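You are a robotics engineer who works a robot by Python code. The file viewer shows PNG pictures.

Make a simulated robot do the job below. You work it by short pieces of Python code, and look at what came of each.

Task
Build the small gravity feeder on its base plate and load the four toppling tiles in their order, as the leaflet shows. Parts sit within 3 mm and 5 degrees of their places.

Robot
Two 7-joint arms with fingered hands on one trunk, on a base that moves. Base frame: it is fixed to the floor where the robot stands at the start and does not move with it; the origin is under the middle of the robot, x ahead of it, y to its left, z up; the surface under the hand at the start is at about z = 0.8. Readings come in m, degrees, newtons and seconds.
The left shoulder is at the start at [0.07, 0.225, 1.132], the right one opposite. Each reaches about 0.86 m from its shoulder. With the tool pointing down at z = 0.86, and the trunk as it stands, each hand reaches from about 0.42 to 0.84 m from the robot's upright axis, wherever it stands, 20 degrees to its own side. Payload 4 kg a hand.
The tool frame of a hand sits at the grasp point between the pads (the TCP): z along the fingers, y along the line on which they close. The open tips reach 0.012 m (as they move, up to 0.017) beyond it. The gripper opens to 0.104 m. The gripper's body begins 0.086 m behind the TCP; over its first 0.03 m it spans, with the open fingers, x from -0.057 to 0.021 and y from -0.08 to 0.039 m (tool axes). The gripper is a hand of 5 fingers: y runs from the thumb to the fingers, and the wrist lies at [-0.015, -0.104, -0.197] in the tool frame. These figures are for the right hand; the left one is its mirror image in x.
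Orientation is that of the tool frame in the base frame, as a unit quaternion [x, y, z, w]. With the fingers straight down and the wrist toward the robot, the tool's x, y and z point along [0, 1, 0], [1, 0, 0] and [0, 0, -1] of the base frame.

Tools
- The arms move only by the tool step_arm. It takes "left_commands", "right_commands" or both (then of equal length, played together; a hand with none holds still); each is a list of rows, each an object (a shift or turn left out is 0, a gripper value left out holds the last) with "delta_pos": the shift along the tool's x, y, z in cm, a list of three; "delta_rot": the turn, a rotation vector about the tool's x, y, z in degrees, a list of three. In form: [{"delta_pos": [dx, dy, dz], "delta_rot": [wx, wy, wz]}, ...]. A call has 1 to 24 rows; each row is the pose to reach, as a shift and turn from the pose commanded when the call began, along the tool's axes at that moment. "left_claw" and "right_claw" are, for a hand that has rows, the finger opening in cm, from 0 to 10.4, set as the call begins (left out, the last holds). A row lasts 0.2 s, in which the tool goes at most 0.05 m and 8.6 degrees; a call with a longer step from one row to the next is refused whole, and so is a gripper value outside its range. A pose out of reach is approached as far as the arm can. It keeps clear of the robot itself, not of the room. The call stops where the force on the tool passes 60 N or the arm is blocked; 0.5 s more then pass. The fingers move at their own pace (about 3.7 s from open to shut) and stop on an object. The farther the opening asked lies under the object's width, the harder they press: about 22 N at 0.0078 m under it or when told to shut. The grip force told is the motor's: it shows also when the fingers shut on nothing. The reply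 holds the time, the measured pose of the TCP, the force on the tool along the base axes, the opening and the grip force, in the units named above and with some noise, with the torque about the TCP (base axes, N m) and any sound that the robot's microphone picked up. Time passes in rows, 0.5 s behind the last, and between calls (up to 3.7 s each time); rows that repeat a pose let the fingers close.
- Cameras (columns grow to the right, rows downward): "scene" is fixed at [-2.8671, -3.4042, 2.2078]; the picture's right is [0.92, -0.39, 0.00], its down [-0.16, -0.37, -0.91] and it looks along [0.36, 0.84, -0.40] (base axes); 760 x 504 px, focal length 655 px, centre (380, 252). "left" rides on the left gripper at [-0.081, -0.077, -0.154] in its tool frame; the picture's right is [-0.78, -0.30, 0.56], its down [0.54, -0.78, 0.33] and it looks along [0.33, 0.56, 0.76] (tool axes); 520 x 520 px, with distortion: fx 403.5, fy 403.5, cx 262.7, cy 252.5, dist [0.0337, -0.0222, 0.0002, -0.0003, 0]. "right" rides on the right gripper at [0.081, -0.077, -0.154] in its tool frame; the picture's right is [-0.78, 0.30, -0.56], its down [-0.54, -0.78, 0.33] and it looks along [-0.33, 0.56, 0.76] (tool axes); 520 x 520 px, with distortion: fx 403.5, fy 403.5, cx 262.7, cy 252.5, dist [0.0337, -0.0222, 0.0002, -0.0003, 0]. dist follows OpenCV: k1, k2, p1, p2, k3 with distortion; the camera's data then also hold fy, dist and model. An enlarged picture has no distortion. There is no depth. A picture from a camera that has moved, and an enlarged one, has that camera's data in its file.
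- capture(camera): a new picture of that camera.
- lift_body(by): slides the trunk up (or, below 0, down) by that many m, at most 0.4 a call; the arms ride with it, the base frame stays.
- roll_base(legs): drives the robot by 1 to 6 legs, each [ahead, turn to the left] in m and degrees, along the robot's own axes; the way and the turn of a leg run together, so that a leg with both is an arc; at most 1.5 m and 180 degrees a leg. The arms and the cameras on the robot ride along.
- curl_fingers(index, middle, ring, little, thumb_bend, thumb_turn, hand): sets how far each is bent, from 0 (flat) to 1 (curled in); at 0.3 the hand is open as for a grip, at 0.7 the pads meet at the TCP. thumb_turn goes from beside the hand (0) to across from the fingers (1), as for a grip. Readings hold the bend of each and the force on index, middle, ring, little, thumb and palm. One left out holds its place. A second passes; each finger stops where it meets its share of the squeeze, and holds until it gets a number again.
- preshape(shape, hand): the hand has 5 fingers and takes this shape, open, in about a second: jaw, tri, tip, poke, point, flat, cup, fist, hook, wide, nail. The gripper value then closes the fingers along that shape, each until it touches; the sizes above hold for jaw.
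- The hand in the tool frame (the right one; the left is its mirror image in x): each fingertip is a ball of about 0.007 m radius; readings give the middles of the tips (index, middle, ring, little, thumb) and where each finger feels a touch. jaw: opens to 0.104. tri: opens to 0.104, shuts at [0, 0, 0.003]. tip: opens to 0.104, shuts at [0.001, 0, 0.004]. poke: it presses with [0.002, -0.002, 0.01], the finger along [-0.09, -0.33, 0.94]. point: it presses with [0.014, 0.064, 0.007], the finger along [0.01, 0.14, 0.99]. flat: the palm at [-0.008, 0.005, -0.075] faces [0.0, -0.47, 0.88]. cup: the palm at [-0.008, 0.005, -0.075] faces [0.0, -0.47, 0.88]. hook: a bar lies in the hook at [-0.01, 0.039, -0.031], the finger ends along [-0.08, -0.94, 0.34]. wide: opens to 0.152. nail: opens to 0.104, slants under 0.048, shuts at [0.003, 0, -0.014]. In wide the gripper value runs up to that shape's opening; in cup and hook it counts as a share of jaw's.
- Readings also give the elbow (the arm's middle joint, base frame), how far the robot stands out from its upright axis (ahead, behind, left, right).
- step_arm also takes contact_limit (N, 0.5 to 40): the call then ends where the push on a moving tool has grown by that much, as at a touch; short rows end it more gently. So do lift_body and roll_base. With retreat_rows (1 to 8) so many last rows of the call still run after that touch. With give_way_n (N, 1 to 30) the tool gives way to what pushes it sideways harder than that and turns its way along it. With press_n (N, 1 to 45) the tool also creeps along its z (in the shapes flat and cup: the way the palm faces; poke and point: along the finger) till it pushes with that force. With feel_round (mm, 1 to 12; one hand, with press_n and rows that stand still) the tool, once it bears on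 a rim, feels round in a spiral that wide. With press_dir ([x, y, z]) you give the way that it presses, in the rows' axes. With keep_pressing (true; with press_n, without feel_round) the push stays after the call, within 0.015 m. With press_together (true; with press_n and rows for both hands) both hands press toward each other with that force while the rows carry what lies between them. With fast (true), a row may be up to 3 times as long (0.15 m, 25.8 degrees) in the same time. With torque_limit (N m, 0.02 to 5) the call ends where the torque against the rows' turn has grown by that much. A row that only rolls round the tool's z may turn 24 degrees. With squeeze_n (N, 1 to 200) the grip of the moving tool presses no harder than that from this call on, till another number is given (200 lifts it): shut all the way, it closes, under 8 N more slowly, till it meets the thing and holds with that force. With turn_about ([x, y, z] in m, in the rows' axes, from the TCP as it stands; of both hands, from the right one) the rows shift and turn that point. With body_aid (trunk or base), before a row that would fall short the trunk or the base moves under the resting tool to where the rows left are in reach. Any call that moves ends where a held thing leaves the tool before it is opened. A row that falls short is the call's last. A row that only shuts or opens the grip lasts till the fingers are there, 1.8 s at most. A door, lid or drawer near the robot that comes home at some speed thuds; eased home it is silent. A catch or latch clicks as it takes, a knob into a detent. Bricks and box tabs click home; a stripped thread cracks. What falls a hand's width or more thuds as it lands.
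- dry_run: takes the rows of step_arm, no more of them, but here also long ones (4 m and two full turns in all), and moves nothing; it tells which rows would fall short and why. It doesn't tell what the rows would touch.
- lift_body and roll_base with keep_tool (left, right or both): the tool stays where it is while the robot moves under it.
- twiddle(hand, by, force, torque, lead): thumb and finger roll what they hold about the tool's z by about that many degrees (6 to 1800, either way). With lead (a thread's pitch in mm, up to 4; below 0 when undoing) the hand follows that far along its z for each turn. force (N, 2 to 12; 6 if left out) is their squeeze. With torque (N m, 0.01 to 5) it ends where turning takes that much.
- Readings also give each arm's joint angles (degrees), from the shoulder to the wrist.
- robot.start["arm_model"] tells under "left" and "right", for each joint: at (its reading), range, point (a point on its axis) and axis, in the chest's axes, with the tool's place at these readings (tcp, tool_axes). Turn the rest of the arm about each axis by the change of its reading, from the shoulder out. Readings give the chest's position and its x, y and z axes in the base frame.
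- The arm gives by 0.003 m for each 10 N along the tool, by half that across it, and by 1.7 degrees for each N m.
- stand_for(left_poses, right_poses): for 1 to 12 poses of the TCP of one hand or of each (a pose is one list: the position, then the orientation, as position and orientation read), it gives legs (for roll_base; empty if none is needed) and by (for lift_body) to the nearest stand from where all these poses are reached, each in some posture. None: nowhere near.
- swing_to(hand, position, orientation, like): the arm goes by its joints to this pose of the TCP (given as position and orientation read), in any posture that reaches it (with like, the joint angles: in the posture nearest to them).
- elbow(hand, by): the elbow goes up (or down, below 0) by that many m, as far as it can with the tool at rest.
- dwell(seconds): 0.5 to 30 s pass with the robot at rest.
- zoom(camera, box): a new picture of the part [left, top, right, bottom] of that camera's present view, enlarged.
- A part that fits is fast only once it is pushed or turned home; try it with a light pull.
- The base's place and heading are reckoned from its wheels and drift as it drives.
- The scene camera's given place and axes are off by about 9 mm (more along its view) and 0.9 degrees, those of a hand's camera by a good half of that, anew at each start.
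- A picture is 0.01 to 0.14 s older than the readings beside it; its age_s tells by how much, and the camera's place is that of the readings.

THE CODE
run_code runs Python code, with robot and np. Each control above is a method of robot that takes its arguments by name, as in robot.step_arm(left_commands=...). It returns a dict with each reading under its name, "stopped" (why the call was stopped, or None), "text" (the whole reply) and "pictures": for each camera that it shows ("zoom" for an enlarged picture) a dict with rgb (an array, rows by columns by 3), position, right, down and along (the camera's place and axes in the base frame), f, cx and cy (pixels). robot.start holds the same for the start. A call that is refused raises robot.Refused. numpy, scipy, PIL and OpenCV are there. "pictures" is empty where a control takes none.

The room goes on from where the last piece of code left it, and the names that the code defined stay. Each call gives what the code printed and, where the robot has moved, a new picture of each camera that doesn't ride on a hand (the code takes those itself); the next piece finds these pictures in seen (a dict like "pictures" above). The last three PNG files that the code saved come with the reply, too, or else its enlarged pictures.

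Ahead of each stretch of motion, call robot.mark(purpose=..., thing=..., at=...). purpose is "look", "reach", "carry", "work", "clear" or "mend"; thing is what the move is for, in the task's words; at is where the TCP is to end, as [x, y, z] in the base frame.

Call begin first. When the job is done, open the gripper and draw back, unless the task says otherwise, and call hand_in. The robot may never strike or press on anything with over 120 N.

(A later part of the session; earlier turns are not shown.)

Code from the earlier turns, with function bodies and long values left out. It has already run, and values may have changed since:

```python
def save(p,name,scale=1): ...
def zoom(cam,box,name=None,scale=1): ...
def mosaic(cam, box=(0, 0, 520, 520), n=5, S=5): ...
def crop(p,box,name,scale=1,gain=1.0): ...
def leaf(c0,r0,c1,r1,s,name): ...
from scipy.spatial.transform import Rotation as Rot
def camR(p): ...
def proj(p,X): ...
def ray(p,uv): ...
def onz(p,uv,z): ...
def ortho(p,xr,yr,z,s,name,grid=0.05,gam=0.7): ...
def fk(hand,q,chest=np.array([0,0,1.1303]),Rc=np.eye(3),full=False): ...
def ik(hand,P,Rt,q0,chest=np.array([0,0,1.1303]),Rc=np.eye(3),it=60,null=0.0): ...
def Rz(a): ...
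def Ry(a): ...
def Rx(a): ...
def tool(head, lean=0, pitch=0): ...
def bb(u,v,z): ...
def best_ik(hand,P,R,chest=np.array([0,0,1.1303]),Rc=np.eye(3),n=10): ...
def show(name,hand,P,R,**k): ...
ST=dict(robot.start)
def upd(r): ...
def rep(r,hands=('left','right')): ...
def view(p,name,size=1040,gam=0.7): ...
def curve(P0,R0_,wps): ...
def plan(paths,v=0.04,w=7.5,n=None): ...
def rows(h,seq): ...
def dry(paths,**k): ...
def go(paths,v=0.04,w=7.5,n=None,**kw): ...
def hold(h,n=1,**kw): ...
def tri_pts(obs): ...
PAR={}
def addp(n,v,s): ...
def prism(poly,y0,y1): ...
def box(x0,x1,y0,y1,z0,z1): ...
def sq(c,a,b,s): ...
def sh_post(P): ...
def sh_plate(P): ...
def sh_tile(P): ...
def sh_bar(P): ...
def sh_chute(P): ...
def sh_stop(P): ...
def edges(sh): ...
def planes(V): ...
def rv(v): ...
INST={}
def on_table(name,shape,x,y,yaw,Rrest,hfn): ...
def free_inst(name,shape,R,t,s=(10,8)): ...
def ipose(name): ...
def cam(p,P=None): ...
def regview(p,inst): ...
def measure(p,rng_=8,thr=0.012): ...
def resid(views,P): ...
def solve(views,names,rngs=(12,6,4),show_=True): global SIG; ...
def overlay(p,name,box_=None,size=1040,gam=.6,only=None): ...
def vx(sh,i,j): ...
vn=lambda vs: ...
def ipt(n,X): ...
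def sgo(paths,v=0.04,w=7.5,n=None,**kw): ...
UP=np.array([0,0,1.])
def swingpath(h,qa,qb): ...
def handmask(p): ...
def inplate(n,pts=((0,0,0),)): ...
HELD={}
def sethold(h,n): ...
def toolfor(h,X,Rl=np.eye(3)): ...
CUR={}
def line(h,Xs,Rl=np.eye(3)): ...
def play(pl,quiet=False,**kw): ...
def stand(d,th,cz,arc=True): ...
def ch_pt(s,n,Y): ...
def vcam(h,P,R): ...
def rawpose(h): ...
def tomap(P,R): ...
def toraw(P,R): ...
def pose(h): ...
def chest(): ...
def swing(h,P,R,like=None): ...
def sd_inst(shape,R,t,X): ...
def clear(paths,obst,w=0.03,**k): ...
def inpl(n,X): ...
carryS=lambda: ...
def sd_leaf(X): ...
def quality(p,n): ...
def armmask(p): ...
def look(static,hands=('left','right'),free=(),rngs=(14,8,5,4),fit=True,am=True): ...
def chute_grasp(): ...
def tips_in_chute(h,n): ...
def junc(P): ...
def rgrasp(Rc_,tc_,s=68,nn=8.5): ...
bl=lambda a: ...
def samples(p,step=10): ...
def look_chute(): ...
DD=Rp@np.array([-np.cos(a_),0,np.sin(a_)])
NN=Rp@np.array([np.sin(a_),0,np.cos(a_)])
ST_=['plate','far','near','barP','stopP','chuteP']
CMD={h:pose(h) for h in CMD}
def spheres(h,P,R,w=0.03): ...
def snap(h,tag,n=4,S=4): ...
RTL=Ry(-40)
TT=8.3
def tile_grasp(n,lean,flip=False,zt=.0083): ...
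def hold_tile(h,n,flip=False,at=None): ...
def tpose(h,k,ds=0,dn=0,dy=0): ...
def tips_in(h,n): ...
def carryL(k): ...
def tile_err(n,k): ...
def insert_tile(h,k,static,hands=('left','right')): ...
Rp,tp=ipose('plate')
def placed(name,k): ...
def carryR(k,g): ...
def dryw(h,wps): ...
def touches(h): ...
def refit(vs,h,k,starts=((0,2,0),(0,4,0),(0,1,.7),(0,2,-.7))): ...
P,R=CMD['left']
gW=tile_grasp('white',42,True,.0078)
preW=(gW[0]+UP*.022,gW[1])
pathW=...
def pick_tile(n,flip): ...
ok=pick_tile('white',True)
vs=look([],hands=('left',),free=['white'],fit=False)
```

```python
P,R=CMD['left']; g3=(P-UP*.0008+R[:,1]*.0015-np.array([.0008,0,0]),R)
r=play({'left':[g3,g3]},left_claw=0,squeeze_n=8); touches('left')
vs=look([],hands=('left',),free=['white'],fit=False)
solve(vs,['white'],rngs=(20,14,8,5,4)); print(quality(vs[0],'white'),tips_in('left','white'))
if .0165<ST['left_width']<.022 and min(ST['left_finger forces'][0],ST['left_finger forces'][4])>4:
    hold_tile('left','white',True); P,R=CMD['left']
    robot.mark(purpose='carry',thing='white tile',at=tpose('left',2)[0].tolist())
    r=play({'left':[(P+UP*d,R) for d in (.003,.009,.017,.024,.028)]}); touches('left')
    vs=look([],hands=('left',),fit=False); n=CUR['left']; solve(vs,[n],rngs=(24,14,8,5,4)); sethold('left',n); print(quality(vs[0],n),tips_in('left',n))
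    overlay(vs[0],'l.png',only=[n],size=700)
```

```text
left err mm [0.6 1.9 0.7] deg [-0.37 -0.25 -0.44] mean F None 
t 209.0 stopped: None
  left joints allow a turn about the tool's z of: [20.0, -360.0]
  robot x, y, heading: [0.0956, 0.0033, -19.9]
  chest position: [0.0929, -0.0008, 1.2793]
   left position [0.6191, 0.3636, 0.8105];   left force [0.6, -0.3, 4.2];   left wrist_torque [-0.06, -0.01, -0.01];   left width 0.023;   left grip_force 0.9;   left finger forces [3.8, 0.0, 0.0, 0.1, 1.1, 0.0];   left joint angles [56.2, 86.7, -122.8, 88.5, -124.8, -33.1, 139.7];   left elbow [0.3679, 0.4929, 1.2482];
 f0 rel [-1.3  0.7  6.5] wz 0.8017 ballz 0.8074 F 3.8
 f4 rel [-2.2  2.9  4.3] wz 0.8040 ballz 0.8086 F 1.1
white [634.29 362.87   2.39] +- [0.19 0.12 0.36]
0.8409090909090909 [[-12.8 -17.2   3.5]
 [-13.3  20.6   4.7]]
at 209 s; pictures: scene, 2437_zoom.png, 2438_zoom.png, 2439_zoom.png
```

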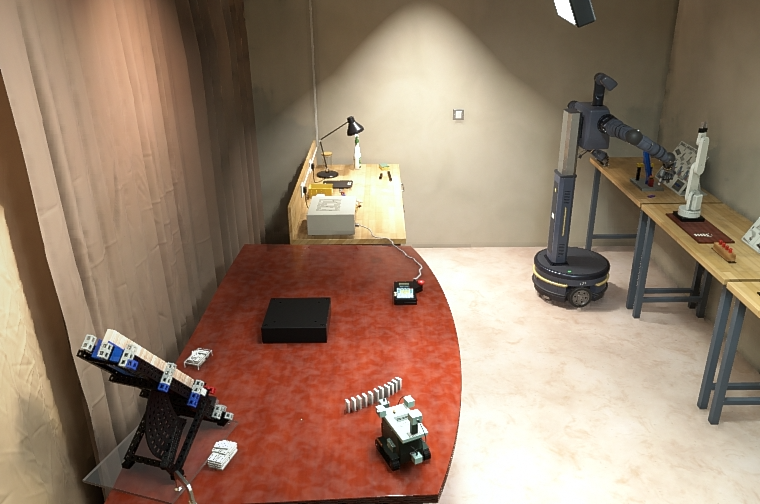

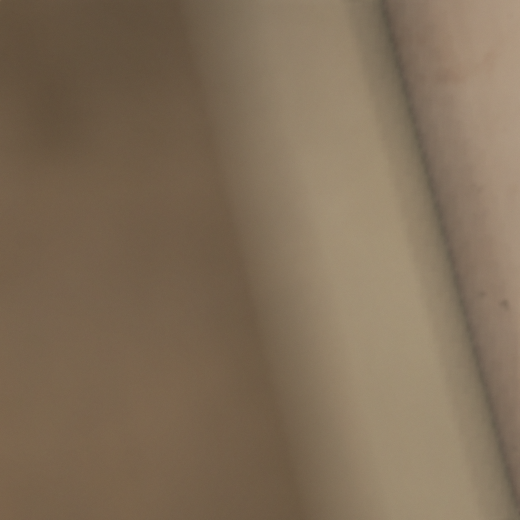

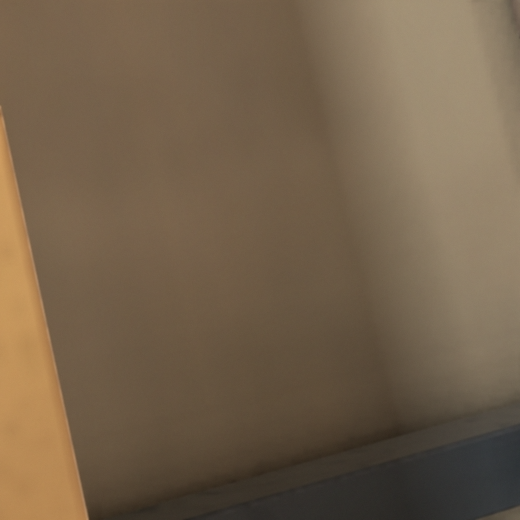

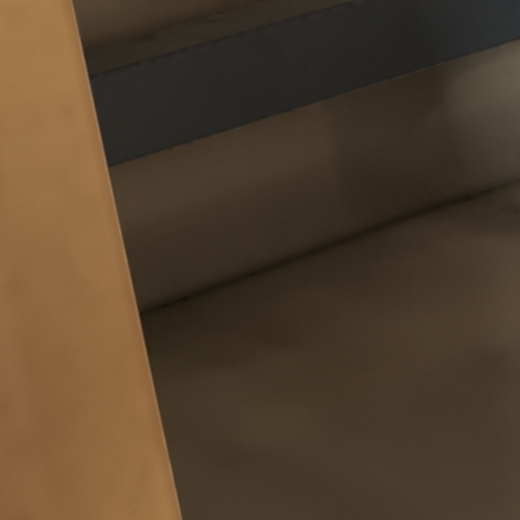

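```python
r=upd(robot.dwell(seconds=.5)); rep(r,['left']); touches('left')
vs=look([],hands=('left',),free=['white'],fit=False)
solve(vs,['white'],rngs=(20,14,8,5,4)); print(quality(vs[0],'white'),tips_in('left','white')); overlay(vs[0],'l.png',only=['white'],size=700)
if .0165<ST['left_width']<.022 and min(ST['left_finger forces'][0],ST['left_finger forces'][4])>4:
    hold_tile('left','white',True); P,R=CMD['left']
    robot.mark(purpose='carry',thing='white tile',at=tpose('left',2)[0].tolist())
    r=play({'left':[(P+UP*d,R) for d in (.003,.009,.017,.024,.028)]}); touches('left')
    vs=look([],hands=('left',),fit=False); n=CUR['left']; solve(vs,[n],rngs=(24,14,8,5,4)); sethold('left',n); print(quality(vs[0],n),tips_in('left',n))
    overlay(vs[0],'l.png',only=[n],size=700)
```

```text
t 209.5 stopped: None
  robot x, y, heading: [0.0956, 0.0033, -19.9]
  chest position: [0.0931, -0.0005, 1.2793]
   left position [0.6192, 0.3638, 0.8104];   left force [-0.3, -0.4, 3.2];   left wrist_torque [-0.08, -0.05, -0.01];   left width 0.0223;   left grip_force 7.8;   left finger forces [9.5, 0.1, 0.1, 0.0, 7.1, 0.0];   left joint angles [56.2, 86.8, -122.8, 88.5, -124.8, -33.1, 139.7];   left elbow [0.3679, 0.4929, 1.2482];
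 f0 rel [-1.1 -1.5  1.3] wz 0.8058 ballz 0.8075 F 9.5
 f4 rel [-0.8  5.3  3.4] wz 0.8069 ballz 0.8099 F 7.1
white [633.71 363.88   1.68] +- [0.2  0.12 0.34]
0.9102564102564102 [[-12.  -15.1   3.6]
 [-13.8  18.8   6. ]]
at 209 s; pictures: scene, l.png
```

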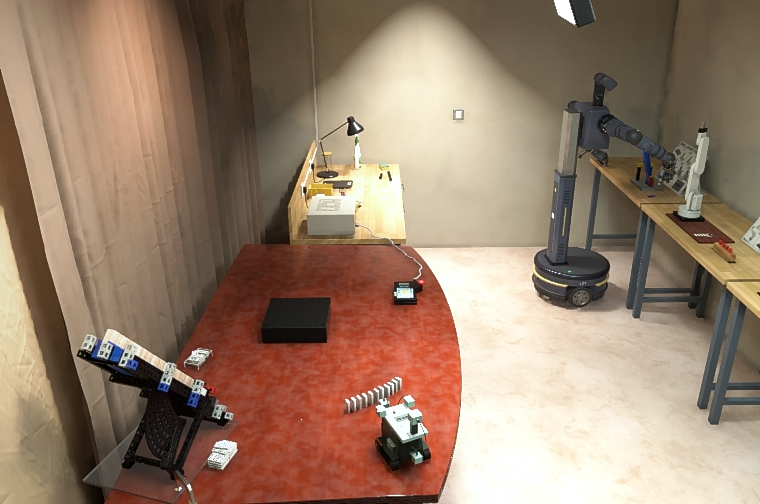

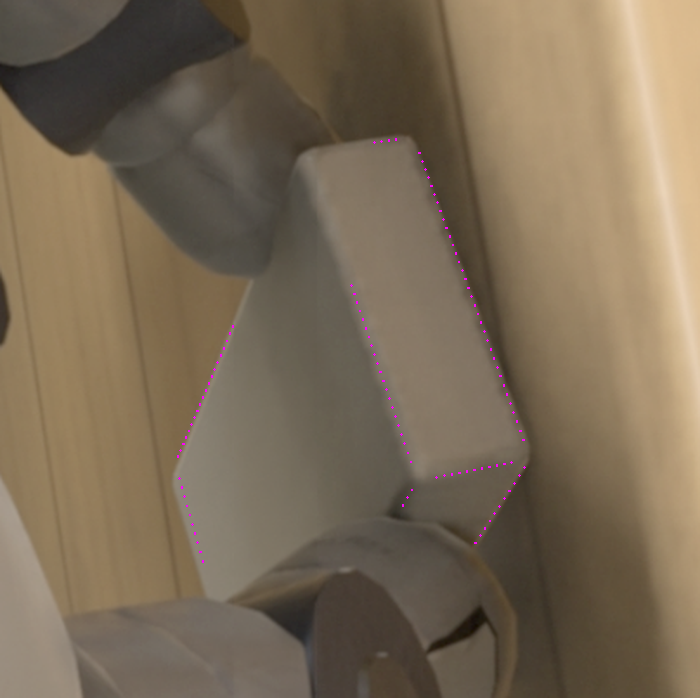

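```python
CMD['left']=pose('left')
hold_tile('left','white',True); P,R=CMD['left']
robot.mark(purpose='carry',thing='white tile',at=tpose('left',2)[0].tolist())
r=play({'left':[(P+UP*d+bb(.3*max(0,d-.009),0,0),R) for d in (.003,.009,.017,.024,.028)]}); touches('left')
vs=look([],hands=('left',),fit=False); n=CUR['left']; solve(vs,[n],rngs=(24,14,8,5,4)); sethold('left',n); print(quality(vs[0],n),tips_in('left',n))
overlay(vs[0],'l.png',only=[n],size=700)
carW=[(bb(.45,.50,.875),tool(-82,38)),(bb(.455,.31,.885),tool(-72,25)),(bb(.437,.15,.90),tool(-52,10)),(bb(.49,.02,.935),tool(-30,3)),tpose('left',2,8,27)]
clear({'left':carW},ST_+['greenP','orangeP'],w=.02,v=.03); dry({'left':carW},v=.03);
```

```text
left err mm [-1.2 -1.1  0.3] deg [ 0.25  0.16 -0.03] mean F None 
t 210.9 stopped: None
  left joints allow a turn about the tool's z of: [10.0, -320.0]
  robot x, y, heading: [0.0956, 0.0033, -19.9]
  chest position: [0.0933, -0.0004, 1.2793]
   left position [0.6232, 0.3604, 0.8387];   left force [-0.1, -0.3, -0.3];   left wrist_torque [0.0, -0.02, 0.02];   left width 0.0196;   left grip_force 4.2;   left finger forces [3.6, 0.0, 0.1, 0.0, 3.5, 0.0];   left joint angles [58.7, 91.3, -119.8, 92.8, -132.4, -28.3, 146.0];   left elbow [0.3483, 0.4974, 1.2662];
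 f0 rel [ 0.3 -6.1  0.7] wz 0.8352 ballz 0.8355 F 3.6
 f4 rel [0.  5.7 1. ] wz 0.8360 ballz 0.8367 F 3.5
l_52 [-3.6   2.27 -2.02 -1.12  2.18  2.67] +- [1.07 0.5  0.45 0.51 0.28 0.46]
0.8928571428571429 [[ 11.   19.5   4.8]
 [ 11.2 -16.4   6.7]]
left 25 rows {'table': (29.8, 0, 29), 'plate': (53.4, 14, 33), 'near': (32.7, 17, 11), 'barP': (18.1, 17, 11), 'stopP': (28.7, 24, 29), 'chuteP': (9.9, 24, 29), 'greenP': (16.9, 24, 29), 'orangeP': (8.5, 24, 33)} q [ 59.  11. -88. 103.  22. -93.  82.]
24 rows: every row is in reach
left fingertips at the last pose, as now bent (base frame): [[0.538, -0.214, 0.91], [0.521, -0.203, 0.97], [0.525, -0.187, 0.979], [0.528, -0.176, 0.985], [0.505, -0.199, 0.911]]
at 211 s; pictures: scene, l.png
```

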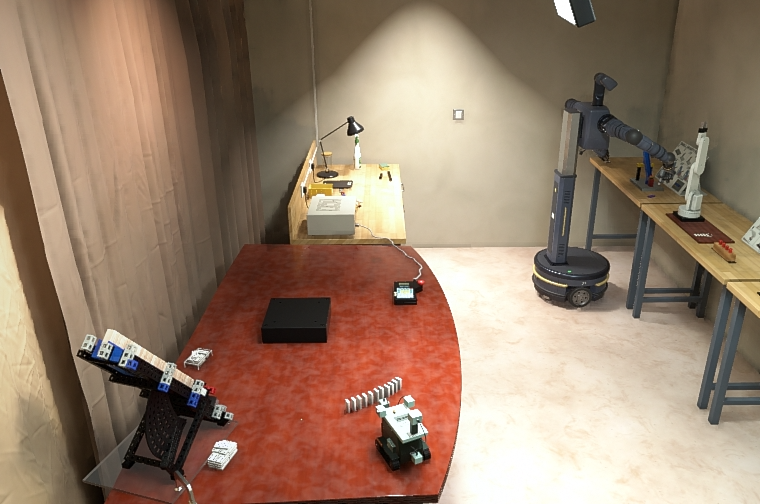

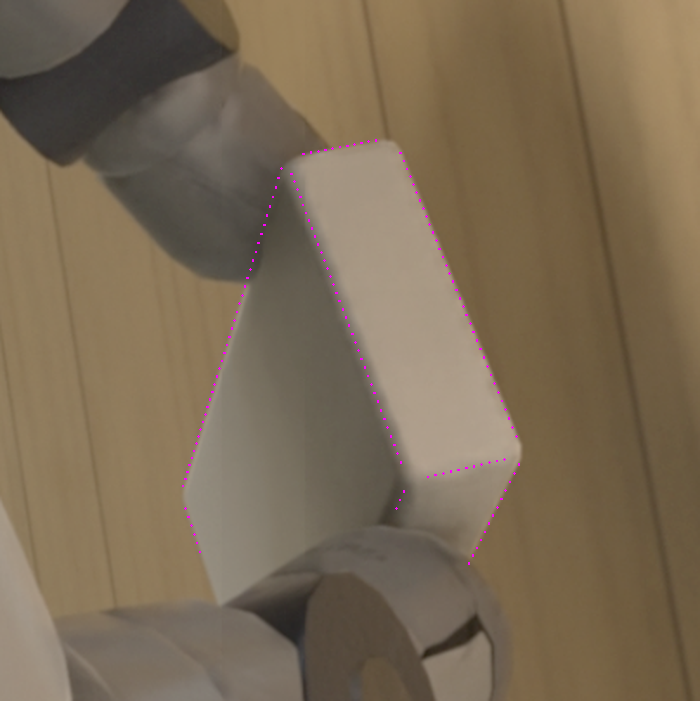

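```python
_resid0=resid
def resid(views,P):
    r=_resid0(views,P)
    if 'left' in HELD and CUR.get('left') in INST:
        Ro,to=INST[CUR['left']][1](P); Pp,Rr=pose('left')
        y=((Pp+np.array(ST['left_fingertips'])[[0,4]]@Rr.T-to)@Ro*1e3)[:,1].mean()
        r=np.r_[r,(y+.9)/.25]
    return r
solve(vs,[n],rngs=(8,5,4)); sethold('left',n); print(quality(vs[0],n),tips_in('left',n))
carW[-1]=tpose('left',2,8,27)
r=sgo({'left':carW},n=24); touches('left')
SP=ST_+['greenP','orangeP']
vs=look(SP,hands=('left',),rngs=(20,14,8,5,4)); n=CUR['left']; print(PAR[n].round(2),[quality(p,n) for p in vs],tips_in('left',n))
tile_err(n,2)
overlay(vs[0],'l.png',only=[n,'greenP'],size=900)
```

```text
l_52 [ 1.68  0.18 -4.09 -1.26  1.23  2.42] +- [0.6  0.27 0.25 0.51 0.29 0.48]
0.7777777777777778 [[ 16.   17.2   6.9]
 [ 16.3 -18.8   8.9]]
left err mm [ 0.9 -2.  -4.3] deg [0.16 0.02 0.32] mean F None 
t 216.2 stopped: None
  left joints allow a turn about the tool's z of: [230.0, -100.0]
  robot x, y, heading: [0.0956, 0.0033, -19.9]
  chest position: [0.0935, -0.0011, 1.2792]
   left position [0.5175, -0.2088, 0.9183];   left force [0.9, -0.2, -0.2];   left wrist_torque [0.0, 0.02, 0.04];   left width 0.0201;   left grip_force 3.6;   left finger forces [3.2, 0.0, 0.1, 0.0, 3.1, 0.1];   left joint angles [55.5, 10.5, -83.8, 102.6, 19.7, -94.2, 79.2];   left elbow [0.5068, 0.1339, 1.095];
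 f0 rel [ 0.4 -5.5 -0.6] wz 0.9147 ballz 0.9141 F 3.2
 f4 rel [-0.9  5.2  0. ] wz 0.9150 ballz 0.9151 F 3.1
view corr [array([ 0.83, -0.63, -0.95,  0.11,  0.11, -0.1 ])]
[ 0.15 -1.11  1.02  0.03  0.52 -2.76] [0.9732142857142857] [[ 11.   17.5   3. ]
 [ 11.4 -18.8   3.7]]
l_53 (ds,n,Y) inner [ 8.08 28.4   1.34] outer [ 8.25 76.78 -0.18] rot [-2.15 -0.17 -1.8 ]
at 216 s; pictures: scene, l.png
```

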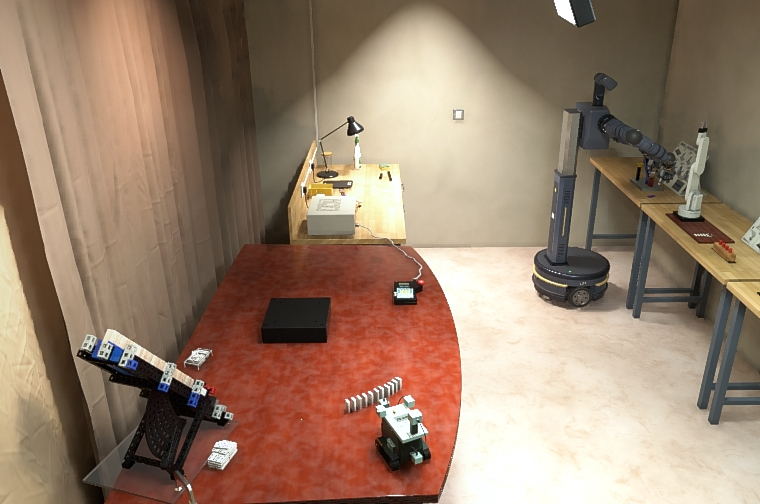

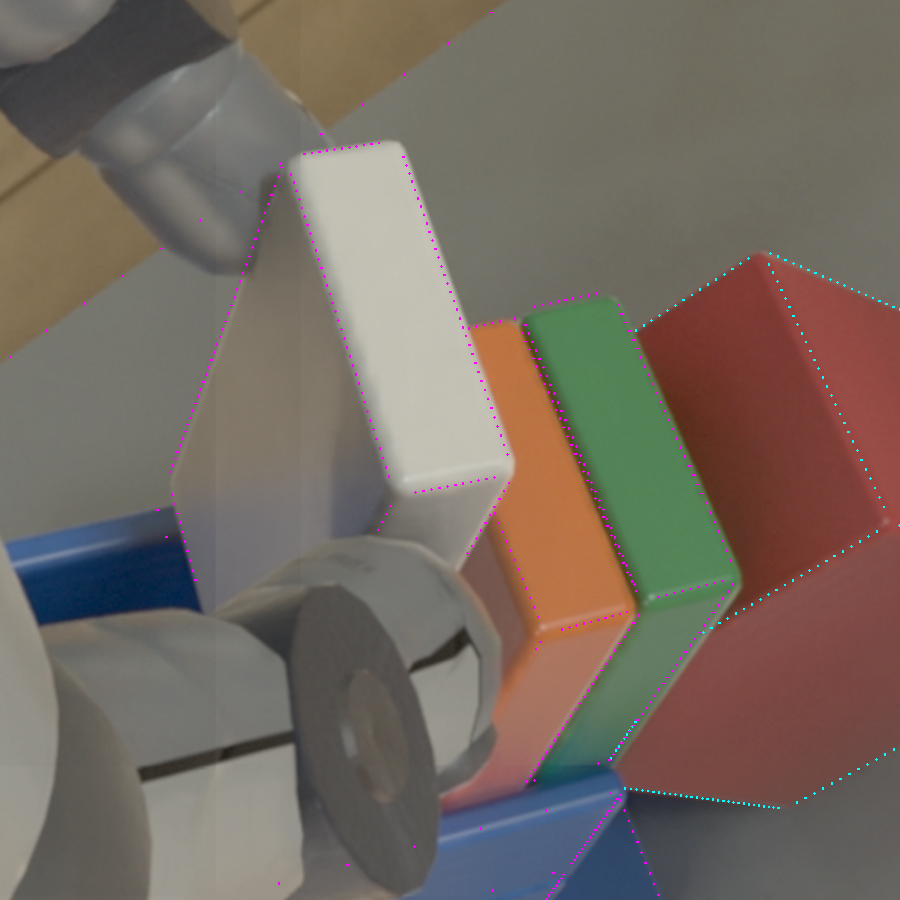

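```python
def ctips(p,n,P):
    Ro,to=INST[n][1](P); Pp,Rr=pose('left'); e=P['v%d'%p['id']]; c=cam(p,P)['position']
    X=Pp+np.array(ST['left_fingertips'])[[0,4]]@Rr.T+e[:3]*1e-3; X=(X-c)@rv(e[3:]).T+c
    return (X-to)@Ro*1e3
def resid(views,P):
    r=_resid0(views,P)
    ps=[p for p in views if p['hand']=='left']
    if 'left' in HELD and CUR.get('left') in INST and ps:
        t=ctips(ps[0],CUR['left'],P).mean(0)
        r=np.r_[r,(t[1]+.7)/.3,(t[2]-5.8)/.5]
    return r
solve(vs,vn(vs)+[n],rngs=(8,5,4)); print(quality(vs[0],n),ctips(vs[0],n,PAR).round(1)); tile_err(n,2)
CMD['left']=pose('left'); sethold('left',n)
overlay(vs[0],'l.png',only=[n,'greenP'],size=900)
```

```text
v100 [ 0.77 -0.58 -0.96  0.1   0.1  -0.1 ] +- [0.17 0.15 0.13 0.03 0.04 0.02]
l_53 [ 2.44  0.32 -3.   -0.31 -1.53 -0.8 ] +- [0.42 0.29 0.64 0.47 0.53 0.57]
0.7522935779816514 [[ 14.8  16.9   3. ]
 [ 15.1 -19.4   5.5]]
l_53 (ds,n,Y) inner [ 6.65 24.11  2.79] outer [ 6.37 72.49  1.44] rot [ 0.65  0.32 -1.59]
at 216 s; pictures: l.png
```

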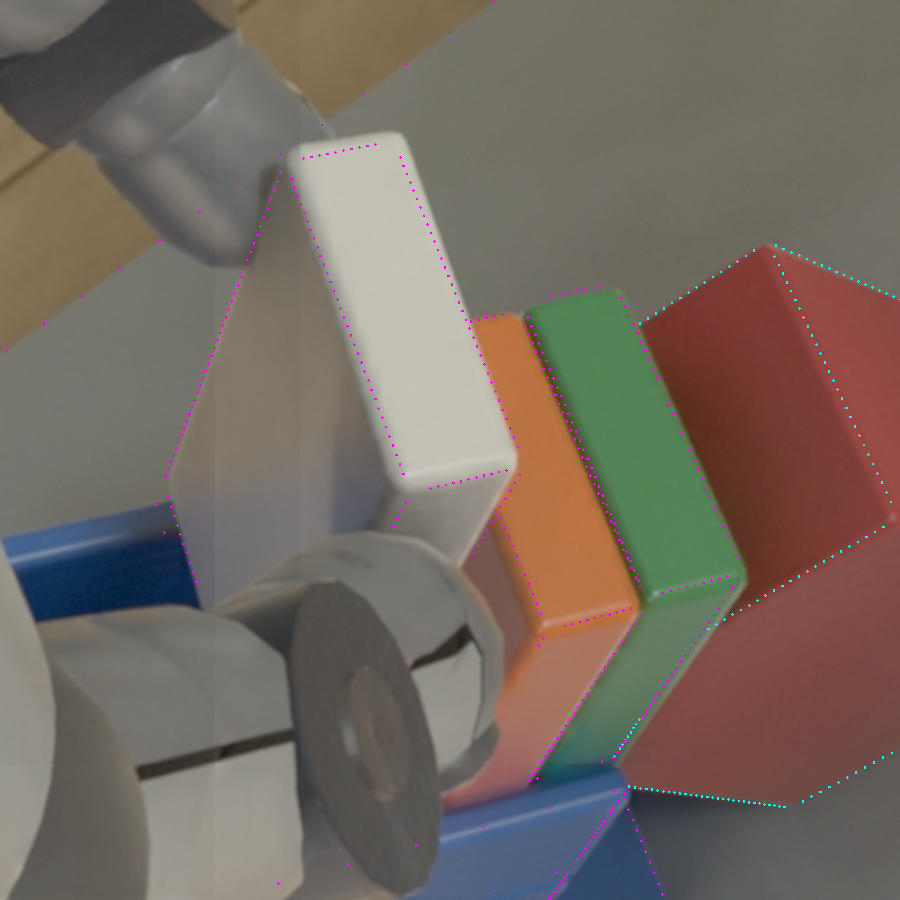

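```python
def resid(views,P):
    r=_resid0(views,P)
    ps=[p for p in views if p['hand']=='left']
    if 'left' in HELD and CUR.get('left') in INST and ps:
        t=ctips(ps[0],CUR['left'],P).mean(0)
        r=np.r_[r,(t[1]+.5)/.4]
    return r
PAR[n]=np.array([0.15,-1.11,1.02,0.03,0.52,-2.76])
solve(vs,vn(vs)+[n],rngs=(8,5,4)); print(quality(vs[0],n),ctips(vs[0],n,PAR).round(1)); tile_err(n,2)
sethold('left',n)
r=play({'left':[tpose('left',2,6,24.5),tpose('left',2,4.5,21.5),tpose('left',2,4,20.3)]})
vs=look(SP,hands=('left',),rngs=(20,14,8,5,4)); n=CUR['left']; print(quality(vs[0],n),ctips(vs[0],n,PAR).round(1)); o=tile_err(n,2)
overlay(vs[0],'l.png',only=[n,'greenP'],size=900)
```

```text
v100 [ 0.77 -0.6  -0.96  0.1   0.1  -0.1 ] +- [0.17 0.15 0.13 0.03 0.04 0.02]
l_53 [ 0.2  -1.06  0.91  0.03  0.47 -2.7 ] +- [0.49 0.29 0.69 0.47 0.4  0.52]
0.9732142857142857 [[ 10.6  18.2   2.1]
 [ 11.  -18.1   2.8]]
l_53 (ds,n,Y) inner [ 8.05 28.28  1.36] outer [ 8.21 76.66 -0.15] rot [-2.07 -0.16 -1.79]
left err mm [ 1.   0.5 -0.3] deg [ 0.13 -0.22 -0.18] mean F None 
t 217.1 stopped: None
  left joints allow a turn about the tool's z of: [230.0, -100.0]
  robot x, y, heading: [0.0956, 0.0033, -19.9]
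  chest position: [0.0953, 0.0006, 1.2796]
   left position [0.5195, -0.205, 0.9097];   left force [0.2, -0.2, 0.0];   left wrist_torque [-0.03, -0.02, 0.02];   left width 0.0201;   left grip_force 4.1;   left finger forces [3.2, 0.0, 0.0, 0.1, 3.2, 0.1];   left joint angles [55.1, 10.3, -85.2, 101.8, 18.3, -95.0, 82.2];   left elbow [0.5029, 0.136, 1.0932];
view corr [array([-0.88, -0.8 , -0.53,  0.05,  0.2 ,  0.08])]
0.9369369369369369 [[  9.5  17.8   0.5]
 [  9.5 -18.6   0.9]]
l_54 (ds,n,Y) inner [ 5.77 21.51 -1.06] outer [ 5.62 69.91 -0.63] rot [-0.49  0.16  0.51]
at 217 s; pictures: scene, l.png
```

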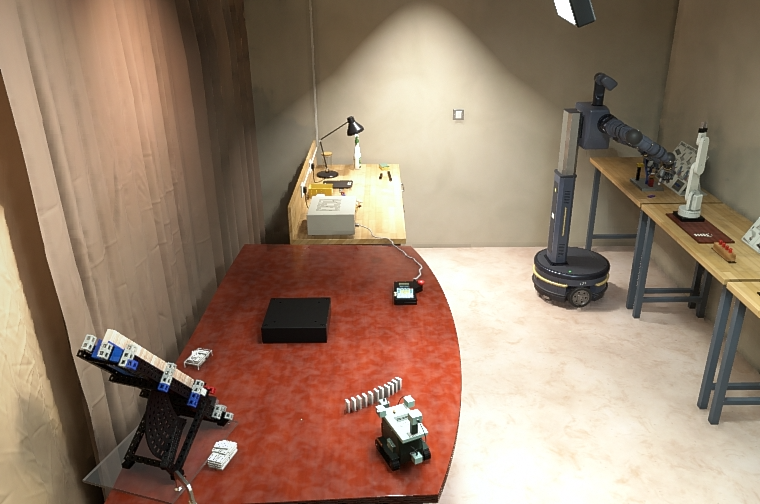

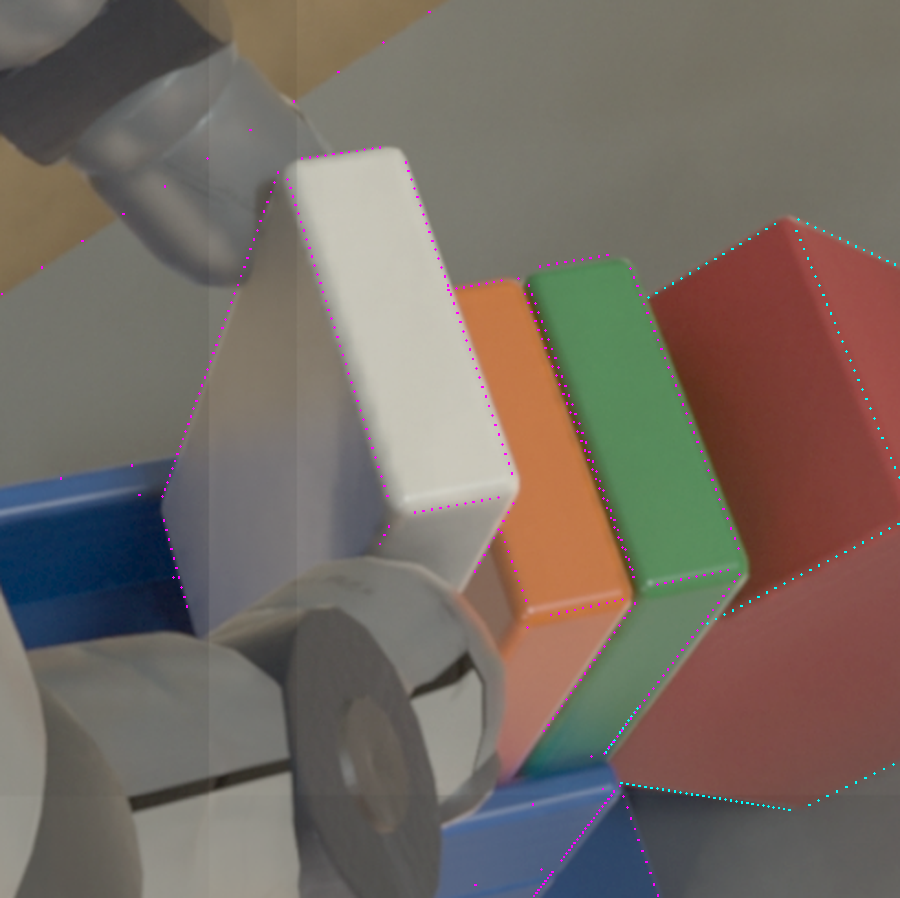

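```python
dy=.4*o[0][2]
r=play({'left':[tpose('left',2,s,d,dy) for s,d in [(5,20),(4.5,17.5),(4,14),(3.5,10),(3,6),(2.4,3),(1.6,1.4),(.8,.6)]]},contact_limit=3); touches('left')
vs=look(SP,hands=('left',),rngs=(20,14,8,5,4)); n=CUR['left']; print(quality(vs[0],n),ctips(vs[0],n,PAR).round(1)); o=tile_err(n,2)
if quality(vs[0],n)<.85: n=refit(vs,'left',2)
overlay(vs[0],'l.png',only=[n,'greenP'],size=900)
```

```text
left err mm [-0.2  0.1  2.1] deg [ 0.37 -0.18 -0.02] mean F None CMD RESET
t 219.6 stopped: stopped in row 8 (left hand): the force on the tool changed by as much as was asked; the commanded pose now lies on the row's line, as far along as the tool got
  left joints allow a turn about the tool's z of: [230.0, -100.0]
  robot x, y, heading: [0.0956, 0.0033, -19.9]
  chest position: [0.095, 0.0005, 1.2795]
  stopped in row 8 (left hand): the force on the tool changed by as much as was asked; the commanded pose now lies on the row's line, as far along as the tool got
   left position [0.5237, -0.1937, 0.8949];   left force [-0.6, -0.4, 2.2];   left wrist_torque [0.0, 0.04, -0.03];   left width 0.0207;   left grip_force 7.0;   left finger forces [6.3, 0.0, 0.0, 0.0, 6.5, 0.0];   left joint angles [53.7, 12.3, -86.1, 102.0, 16.5, -92.8, 82.5];   left elbow [0.501, 0.15, 1.0897];
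 f0 rel [-0.3 -5.3 -0.3] wz 0.8912 ballz 0.8910 F 6.3
 f4 rel [-0.7  5.2 -0.1] wz 0.8921 ballz 0.8920 F 6.5
view corr [array([-0.19, -0.48, -0.16,  0.06,  0.21, -0.04])]
0.9369369369369369 [[  9.1  17.6   1.6]
 [  9.6 -18.2   2. ]]
l_55 (ds,n,Y) inner [ 1.63  3.29 -1.  ] outer [ 1.58 51.68 -0.25] rot [-0.3   0.06  0.88]
at 220 s; pictures: scene, l.png
```

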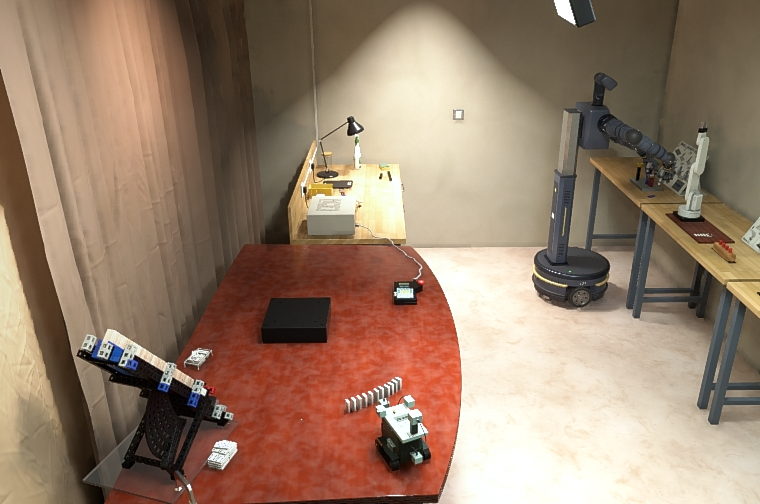

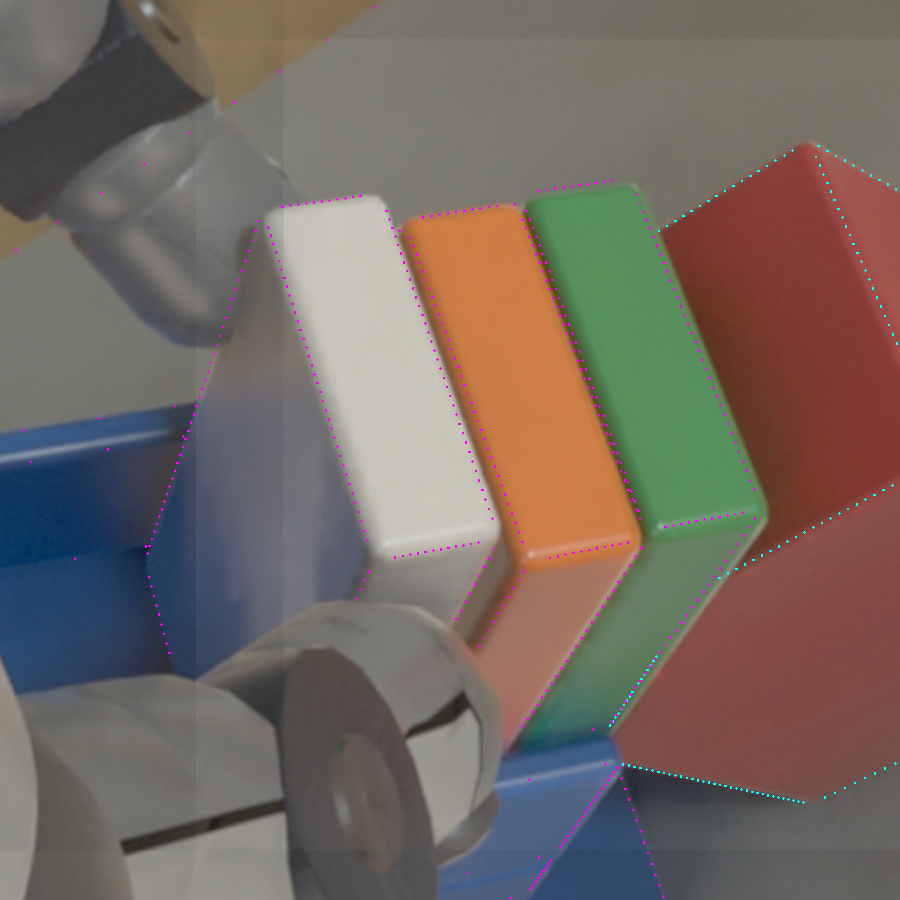

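```python
P,R=CMD['left']
robot.mark(purpose='clear',thing='white tile',at=(P+UP*.025+NN*.02).tolist())
r=play({'left':[(P,R)]*4},left_claw=3.8); touches('left')
HELD.clear(); placed('whiteP',2)
vs=look(SP,hands=('left',),free=['whiteP'])
for k,n in enumerate(['greenP','orangeP','whiteP']): print(round(quality(vs[0],n),2),end=' '); tile_err(n,k)
overlay(vs[0],'l.png',only=['whiteP','greenP'],size=900)
gP=tile_grasp('purple',42,False,.0082); preP=(gP[0]+UP*.022,gP[1])
pathP=[(P+UP*.018+NN*.025,R),(bb(.525,-.08,.915),tool(-50,20)),(gP[0]+bb(0,.008,.045),gP[1]),preP]
clear({'left':pathP},SP+['whiteP','purple'],w=.04); dry({'left':pathP});
```

```text
left err mm [ 2.2 -1.5  0.5] deg [0. 0. 0.] mean F [-0.02, -0.17, 0.29] 
t 221.3 stopped: None
  left joints allow a turn about the tool's z of: [230.0, -100.0]
  robot x, y, heading: [0.0956, 0.0033, -19.9]
  chest position: [0.0952, 0.0004, 1.2796]
   left position [0.5259, -0.1952, 0.8954];   left force [-0.2, -0.1, 0.5];   left wrist_torque [0.02, -0.04, -0.03];   left width 0.0384;   left grip_force 0.1;   left finger forces [0.1, 0.0, 0.0, 0.0, 0.0, 0.0];   left joint angles [53.7, 12.5, -86.1, 102.1, 16.4, -92.8, 82.5];   left elbow [0.501, 0.15, 1.0897];
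 f0 free ballz 0.8917
 f4 free ballz 0.8921
view corr [array([-0.77, -0.54,  0.04,  0.03,  0.18, -0.04])]
0.76 greenP (ds,n,Y) inner [0. 0. 0.] outer [-0.  48.4 -0. ] rot [0. 0. 0.]
1.0 orangeP (ds,n,Y) inner [ 0.24 -0.27 -0.7 ] outer [-0.42 48.13 -0.47] rot [0.96 0.78 0.27]
0.52 whiteP (ds,n,Y) inner [-1.21  1.84 -0.75] outer [ 1.03 50.16 -2.38] rot [ 0.39 -2.66 -1.93]
left 14 rows {'table': (20.6, 13, 0), 'stopP': (37.9, 0, 2), 'chuteP': (24.8, 0, 0), 'greenP': (18.3, 0, 2), 'orangeP': (12.0, 0, 2), 'whiteP': (5.0, 0, 2), 'purple': (18.2, 13, 0)} q [  58.  -21. -120.   77.    7.  -76.   50.]
14 rows: left hand would fall short: row 13, 14 (row 13: the arm would meet the robot's body; short by 0.006 m and 0.0 degrees; the last pose is in reach with the trunk moved by -0.05 m; with body_aid the robot looks for a place from which the rows are in reach)
left fingertips at the last pose, as now bent (base frame): [[0.393, -0.369, 0.831], [0.363, -0.342, 0.875], [0.369, -0.338, 0.892], [0.373, -0.337, 0.904], [0.387, -0.316, 0.832]]
at 221 s; pictures: scene, l.png
```

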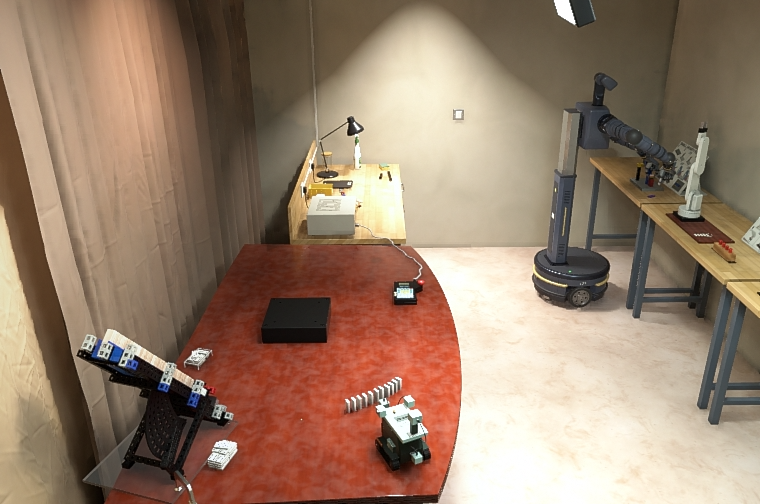

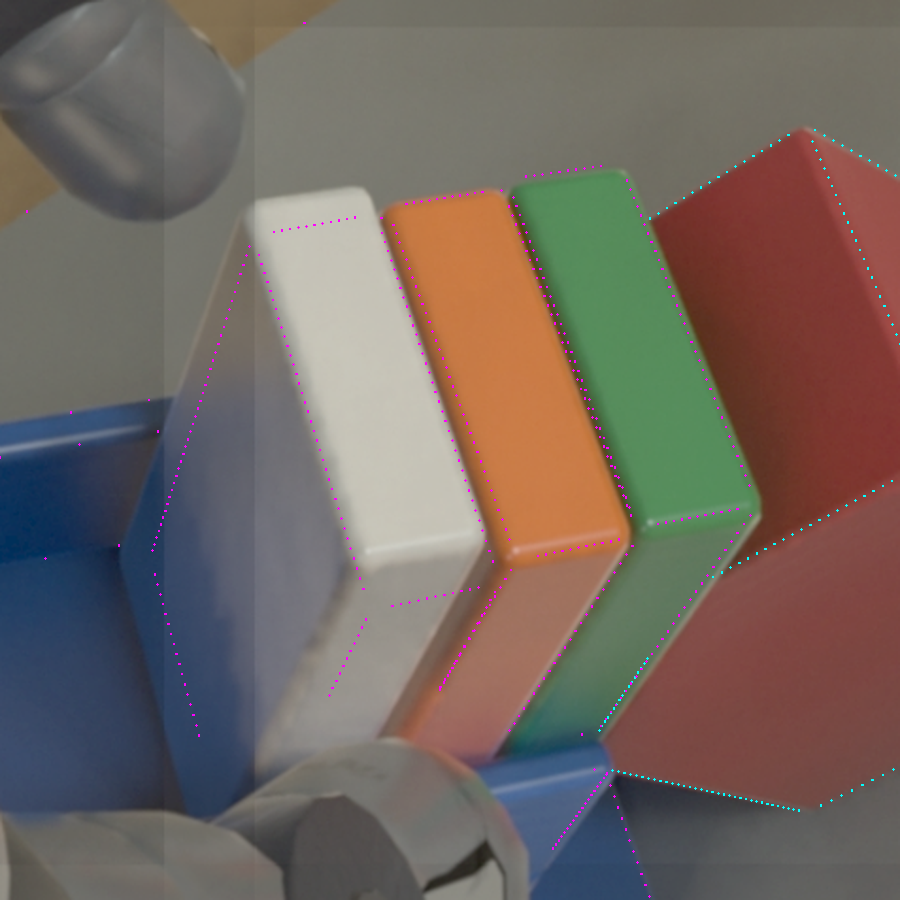

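```python
def refitP(vs,n,k,starts,sig=(3,4),hand=0):
    best=None
    for ds,dn,dy,ry in starts:
        free_inst(n,sh_tile,Rp@RTL@Ry(ry),ipt('plate',ch_pt(-.8+TT*(k+.5)+ds,24.2+dn,dy)),sig)
        solve(vs,vn(vs)+[n],rngs=(14,8,5,4),show_=False); q=np.mean([quality(p,n) for p in vs]); print(round(q,2),end=' '); tile_err(n,k)
        if best is None or q>best[0]: best=(q,ipose(n))
    free_inst(n,sh_tile,*best[1],sig); solve(vs,vn(vs)+[n],rngs=(4,),show_=False); print('best',end=' '); return tile_err(n,k)
refitP(vs,'whiteP',2,[(1,0,1,2),(1,1,.5,3),(1.5,2,0,2),(1,3,0,1)])
overlay(vs[0],'l.png',only=['whiteP','greenP'],size=1000)
view(zoom('left',[225,275,335,385]),'z.png',1040,.8)
```

```text
0.94 whiteP (ds,n,Y) inner [ 1.31  2.31 -0.17] outer [ 1.17 50.71 -0.33] rot [-0.97  0.17 -0.2 ]
0.94 whiteP (ds,n,Y) inner [ 1.36  2.49 -0.25] outer [ 1.24 50.89 -0.42] rot [-0.97  0.14 -0.2 ]
0.93 whiteP (ds,n,Y) inner [ 1.43  2.69 -0.36] outer [ 1.34 51.09 -0.5 ] rot [-1.04  0.11 -0.17]
0.95 whiteP (ds,n,Y) inner [ 1.45  2.77 -0.39] outer [ 1.36 51.17 -0.54] rot [-1.04  0.1  -0.18]
best whiteP (ds,n,Y) inner [ 1.46  2.78 -0.41] outer [ 1.39 51.18 -0.56] rot [-1.06  0.09 -0.17]
at 221 s; pictures: l.png, z.png
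```

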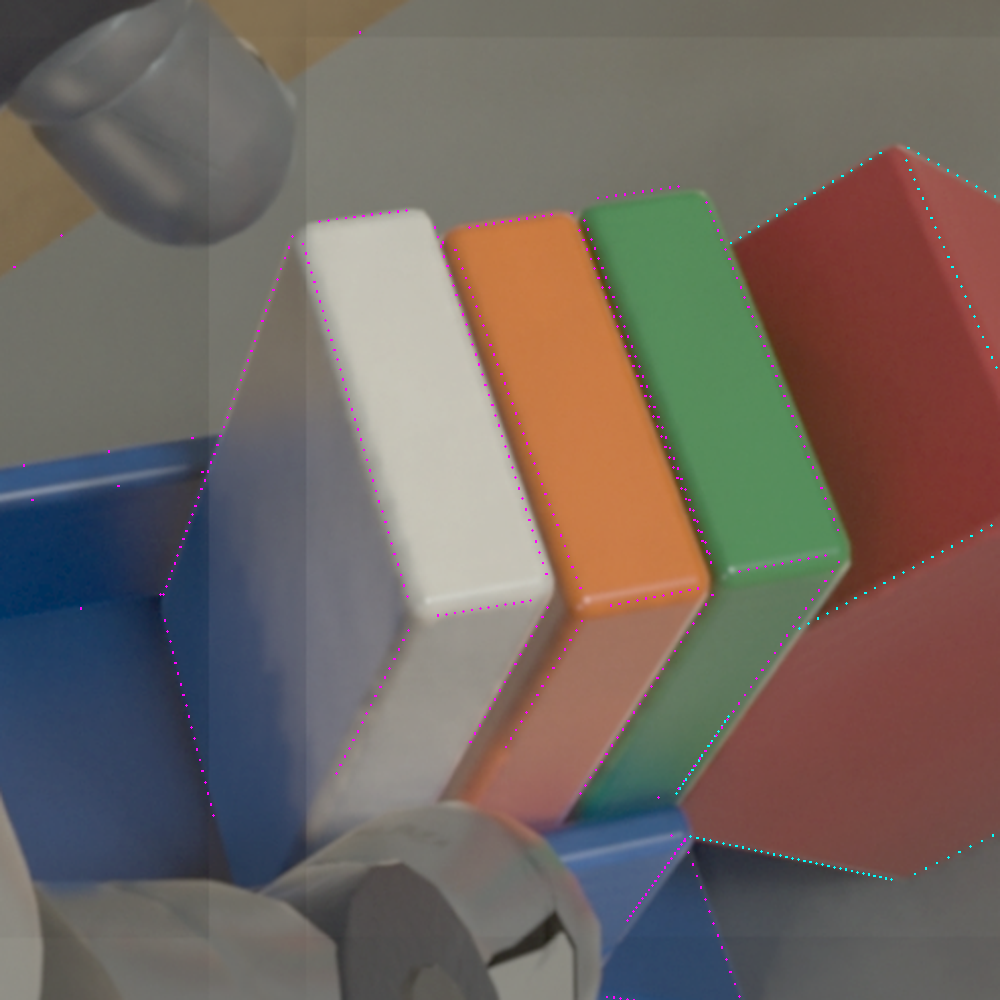

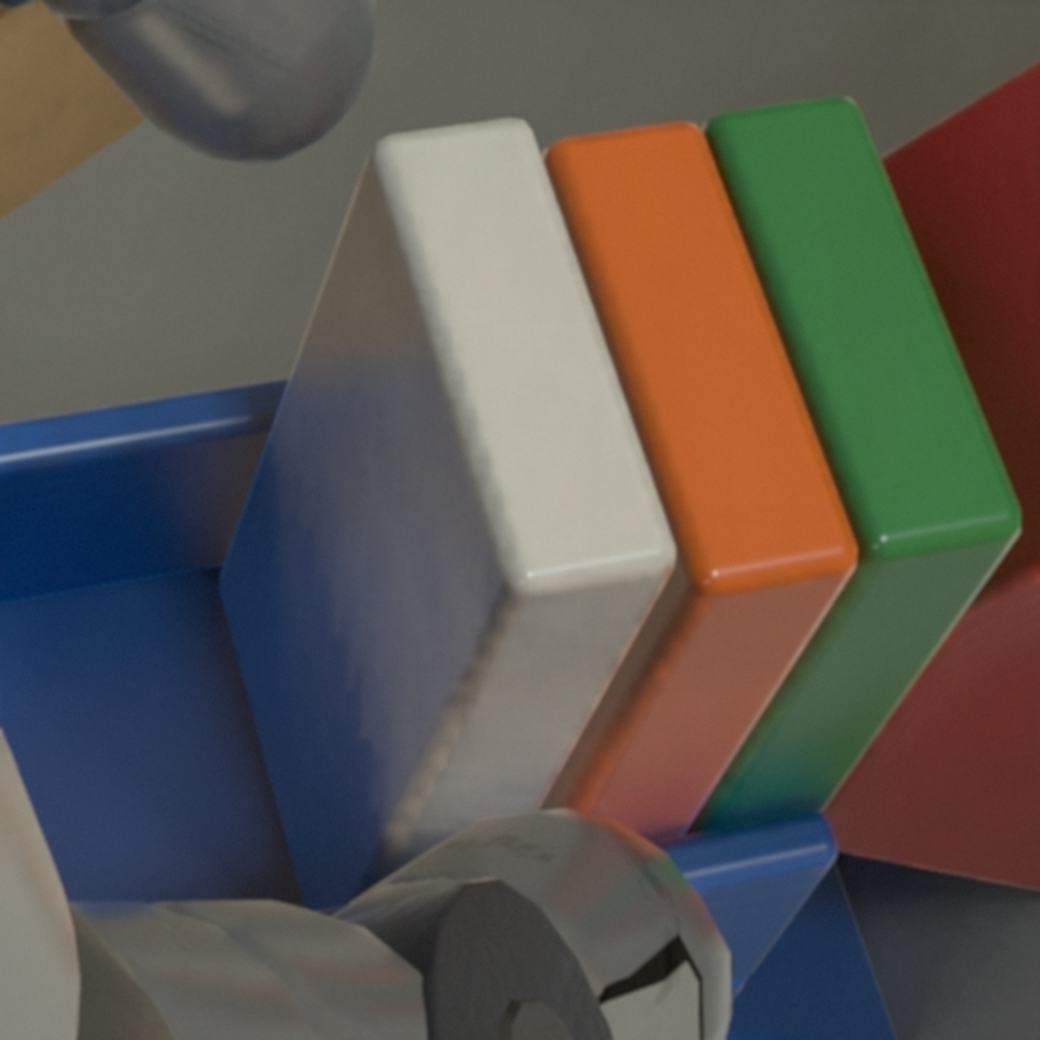

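```python
free_inst('whiteP',sh_tile,Rp@RTL,ipt('plate',ch_pt(-.8+TT*2.5+.3,24.2,.9)),(2,3)); SP=ST_+['greenP','orangeP','whiteP']
CMD['left']=pose('left'); P,R=CMD['left']
print(dryw('left',pathP+[(gP[0]-UP*.002,gP[1])]))
def rawl(P,R):
    Pr,Rr=toraw(P,R); return Pr.tolist()+Rot.from_matrix(Rr).as_quat().tolist()
print(robot.stand_for(left_poses=[rawl(gP[0]-UP*.003,gP[1]),rawl(*preP),rawl(P+DD*.008,R),rawl(P+DD*.016+NN*.027,R)])['text'])
# a lower trunk is the same as higher targets
for dz in (.03,.05,.07,.09,.11):
    w=[(p+UP*dz,r_) for p,r_ in pathP+[(gP[0]-UP*.003,gP[1])]]
    back=[(p+UP*dz,r_) for p,r_ in [preP,pathP[1],(P+DD*.016+NN*.027,R),(P+DD*.008,R)]]
    seq=plan({'left':w},n=18)['left']+back
    print(dz,dryw('left',seq).split('\n')[0])
```

```text
left hand would fall short: row 4, 5 (row 4: the arm would meet the robot's body; short by 0.012 m and 0.0 degrees; the last pose is in reach with the trunk moved by -0.1 m; with body_aid the robot looks for a place from which the rows are in reach)
left fingertips at the last pose, as now bent (base frame): [[0.391, -0.368, 0.807], [0.361, -0.34, 0.851], [0.367, -0.337, 0.867], [0.37, -0.335, 0.88], [0.385, -0.315, 0.807]]
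legs: [[0.0, -90.0], [0.075, 0.0], [0.0, 90.0]]
by: 0.0
0.03 left hand would fall short: row 17, 18, 19 (row 17: the arm would meet the robot's body; short by 0.011 m and 0.0 degrees; another posture of the arm reaches the last pose; with body_aid the robot looks for a place from which the rows are in reach)
0.05 left hand would fall short: row 18 (row 18: the arm would meet the robot's body; short by 0.009 m and 0.0 degrees; another posture of the arm reaches the last pose; with body_aid the robot looks for a place from which the rows are in reach)
0.07 every row is in reach
0.09 every row is in reach
0.11 every row is in reach
at 221 s; pictures: scene
```

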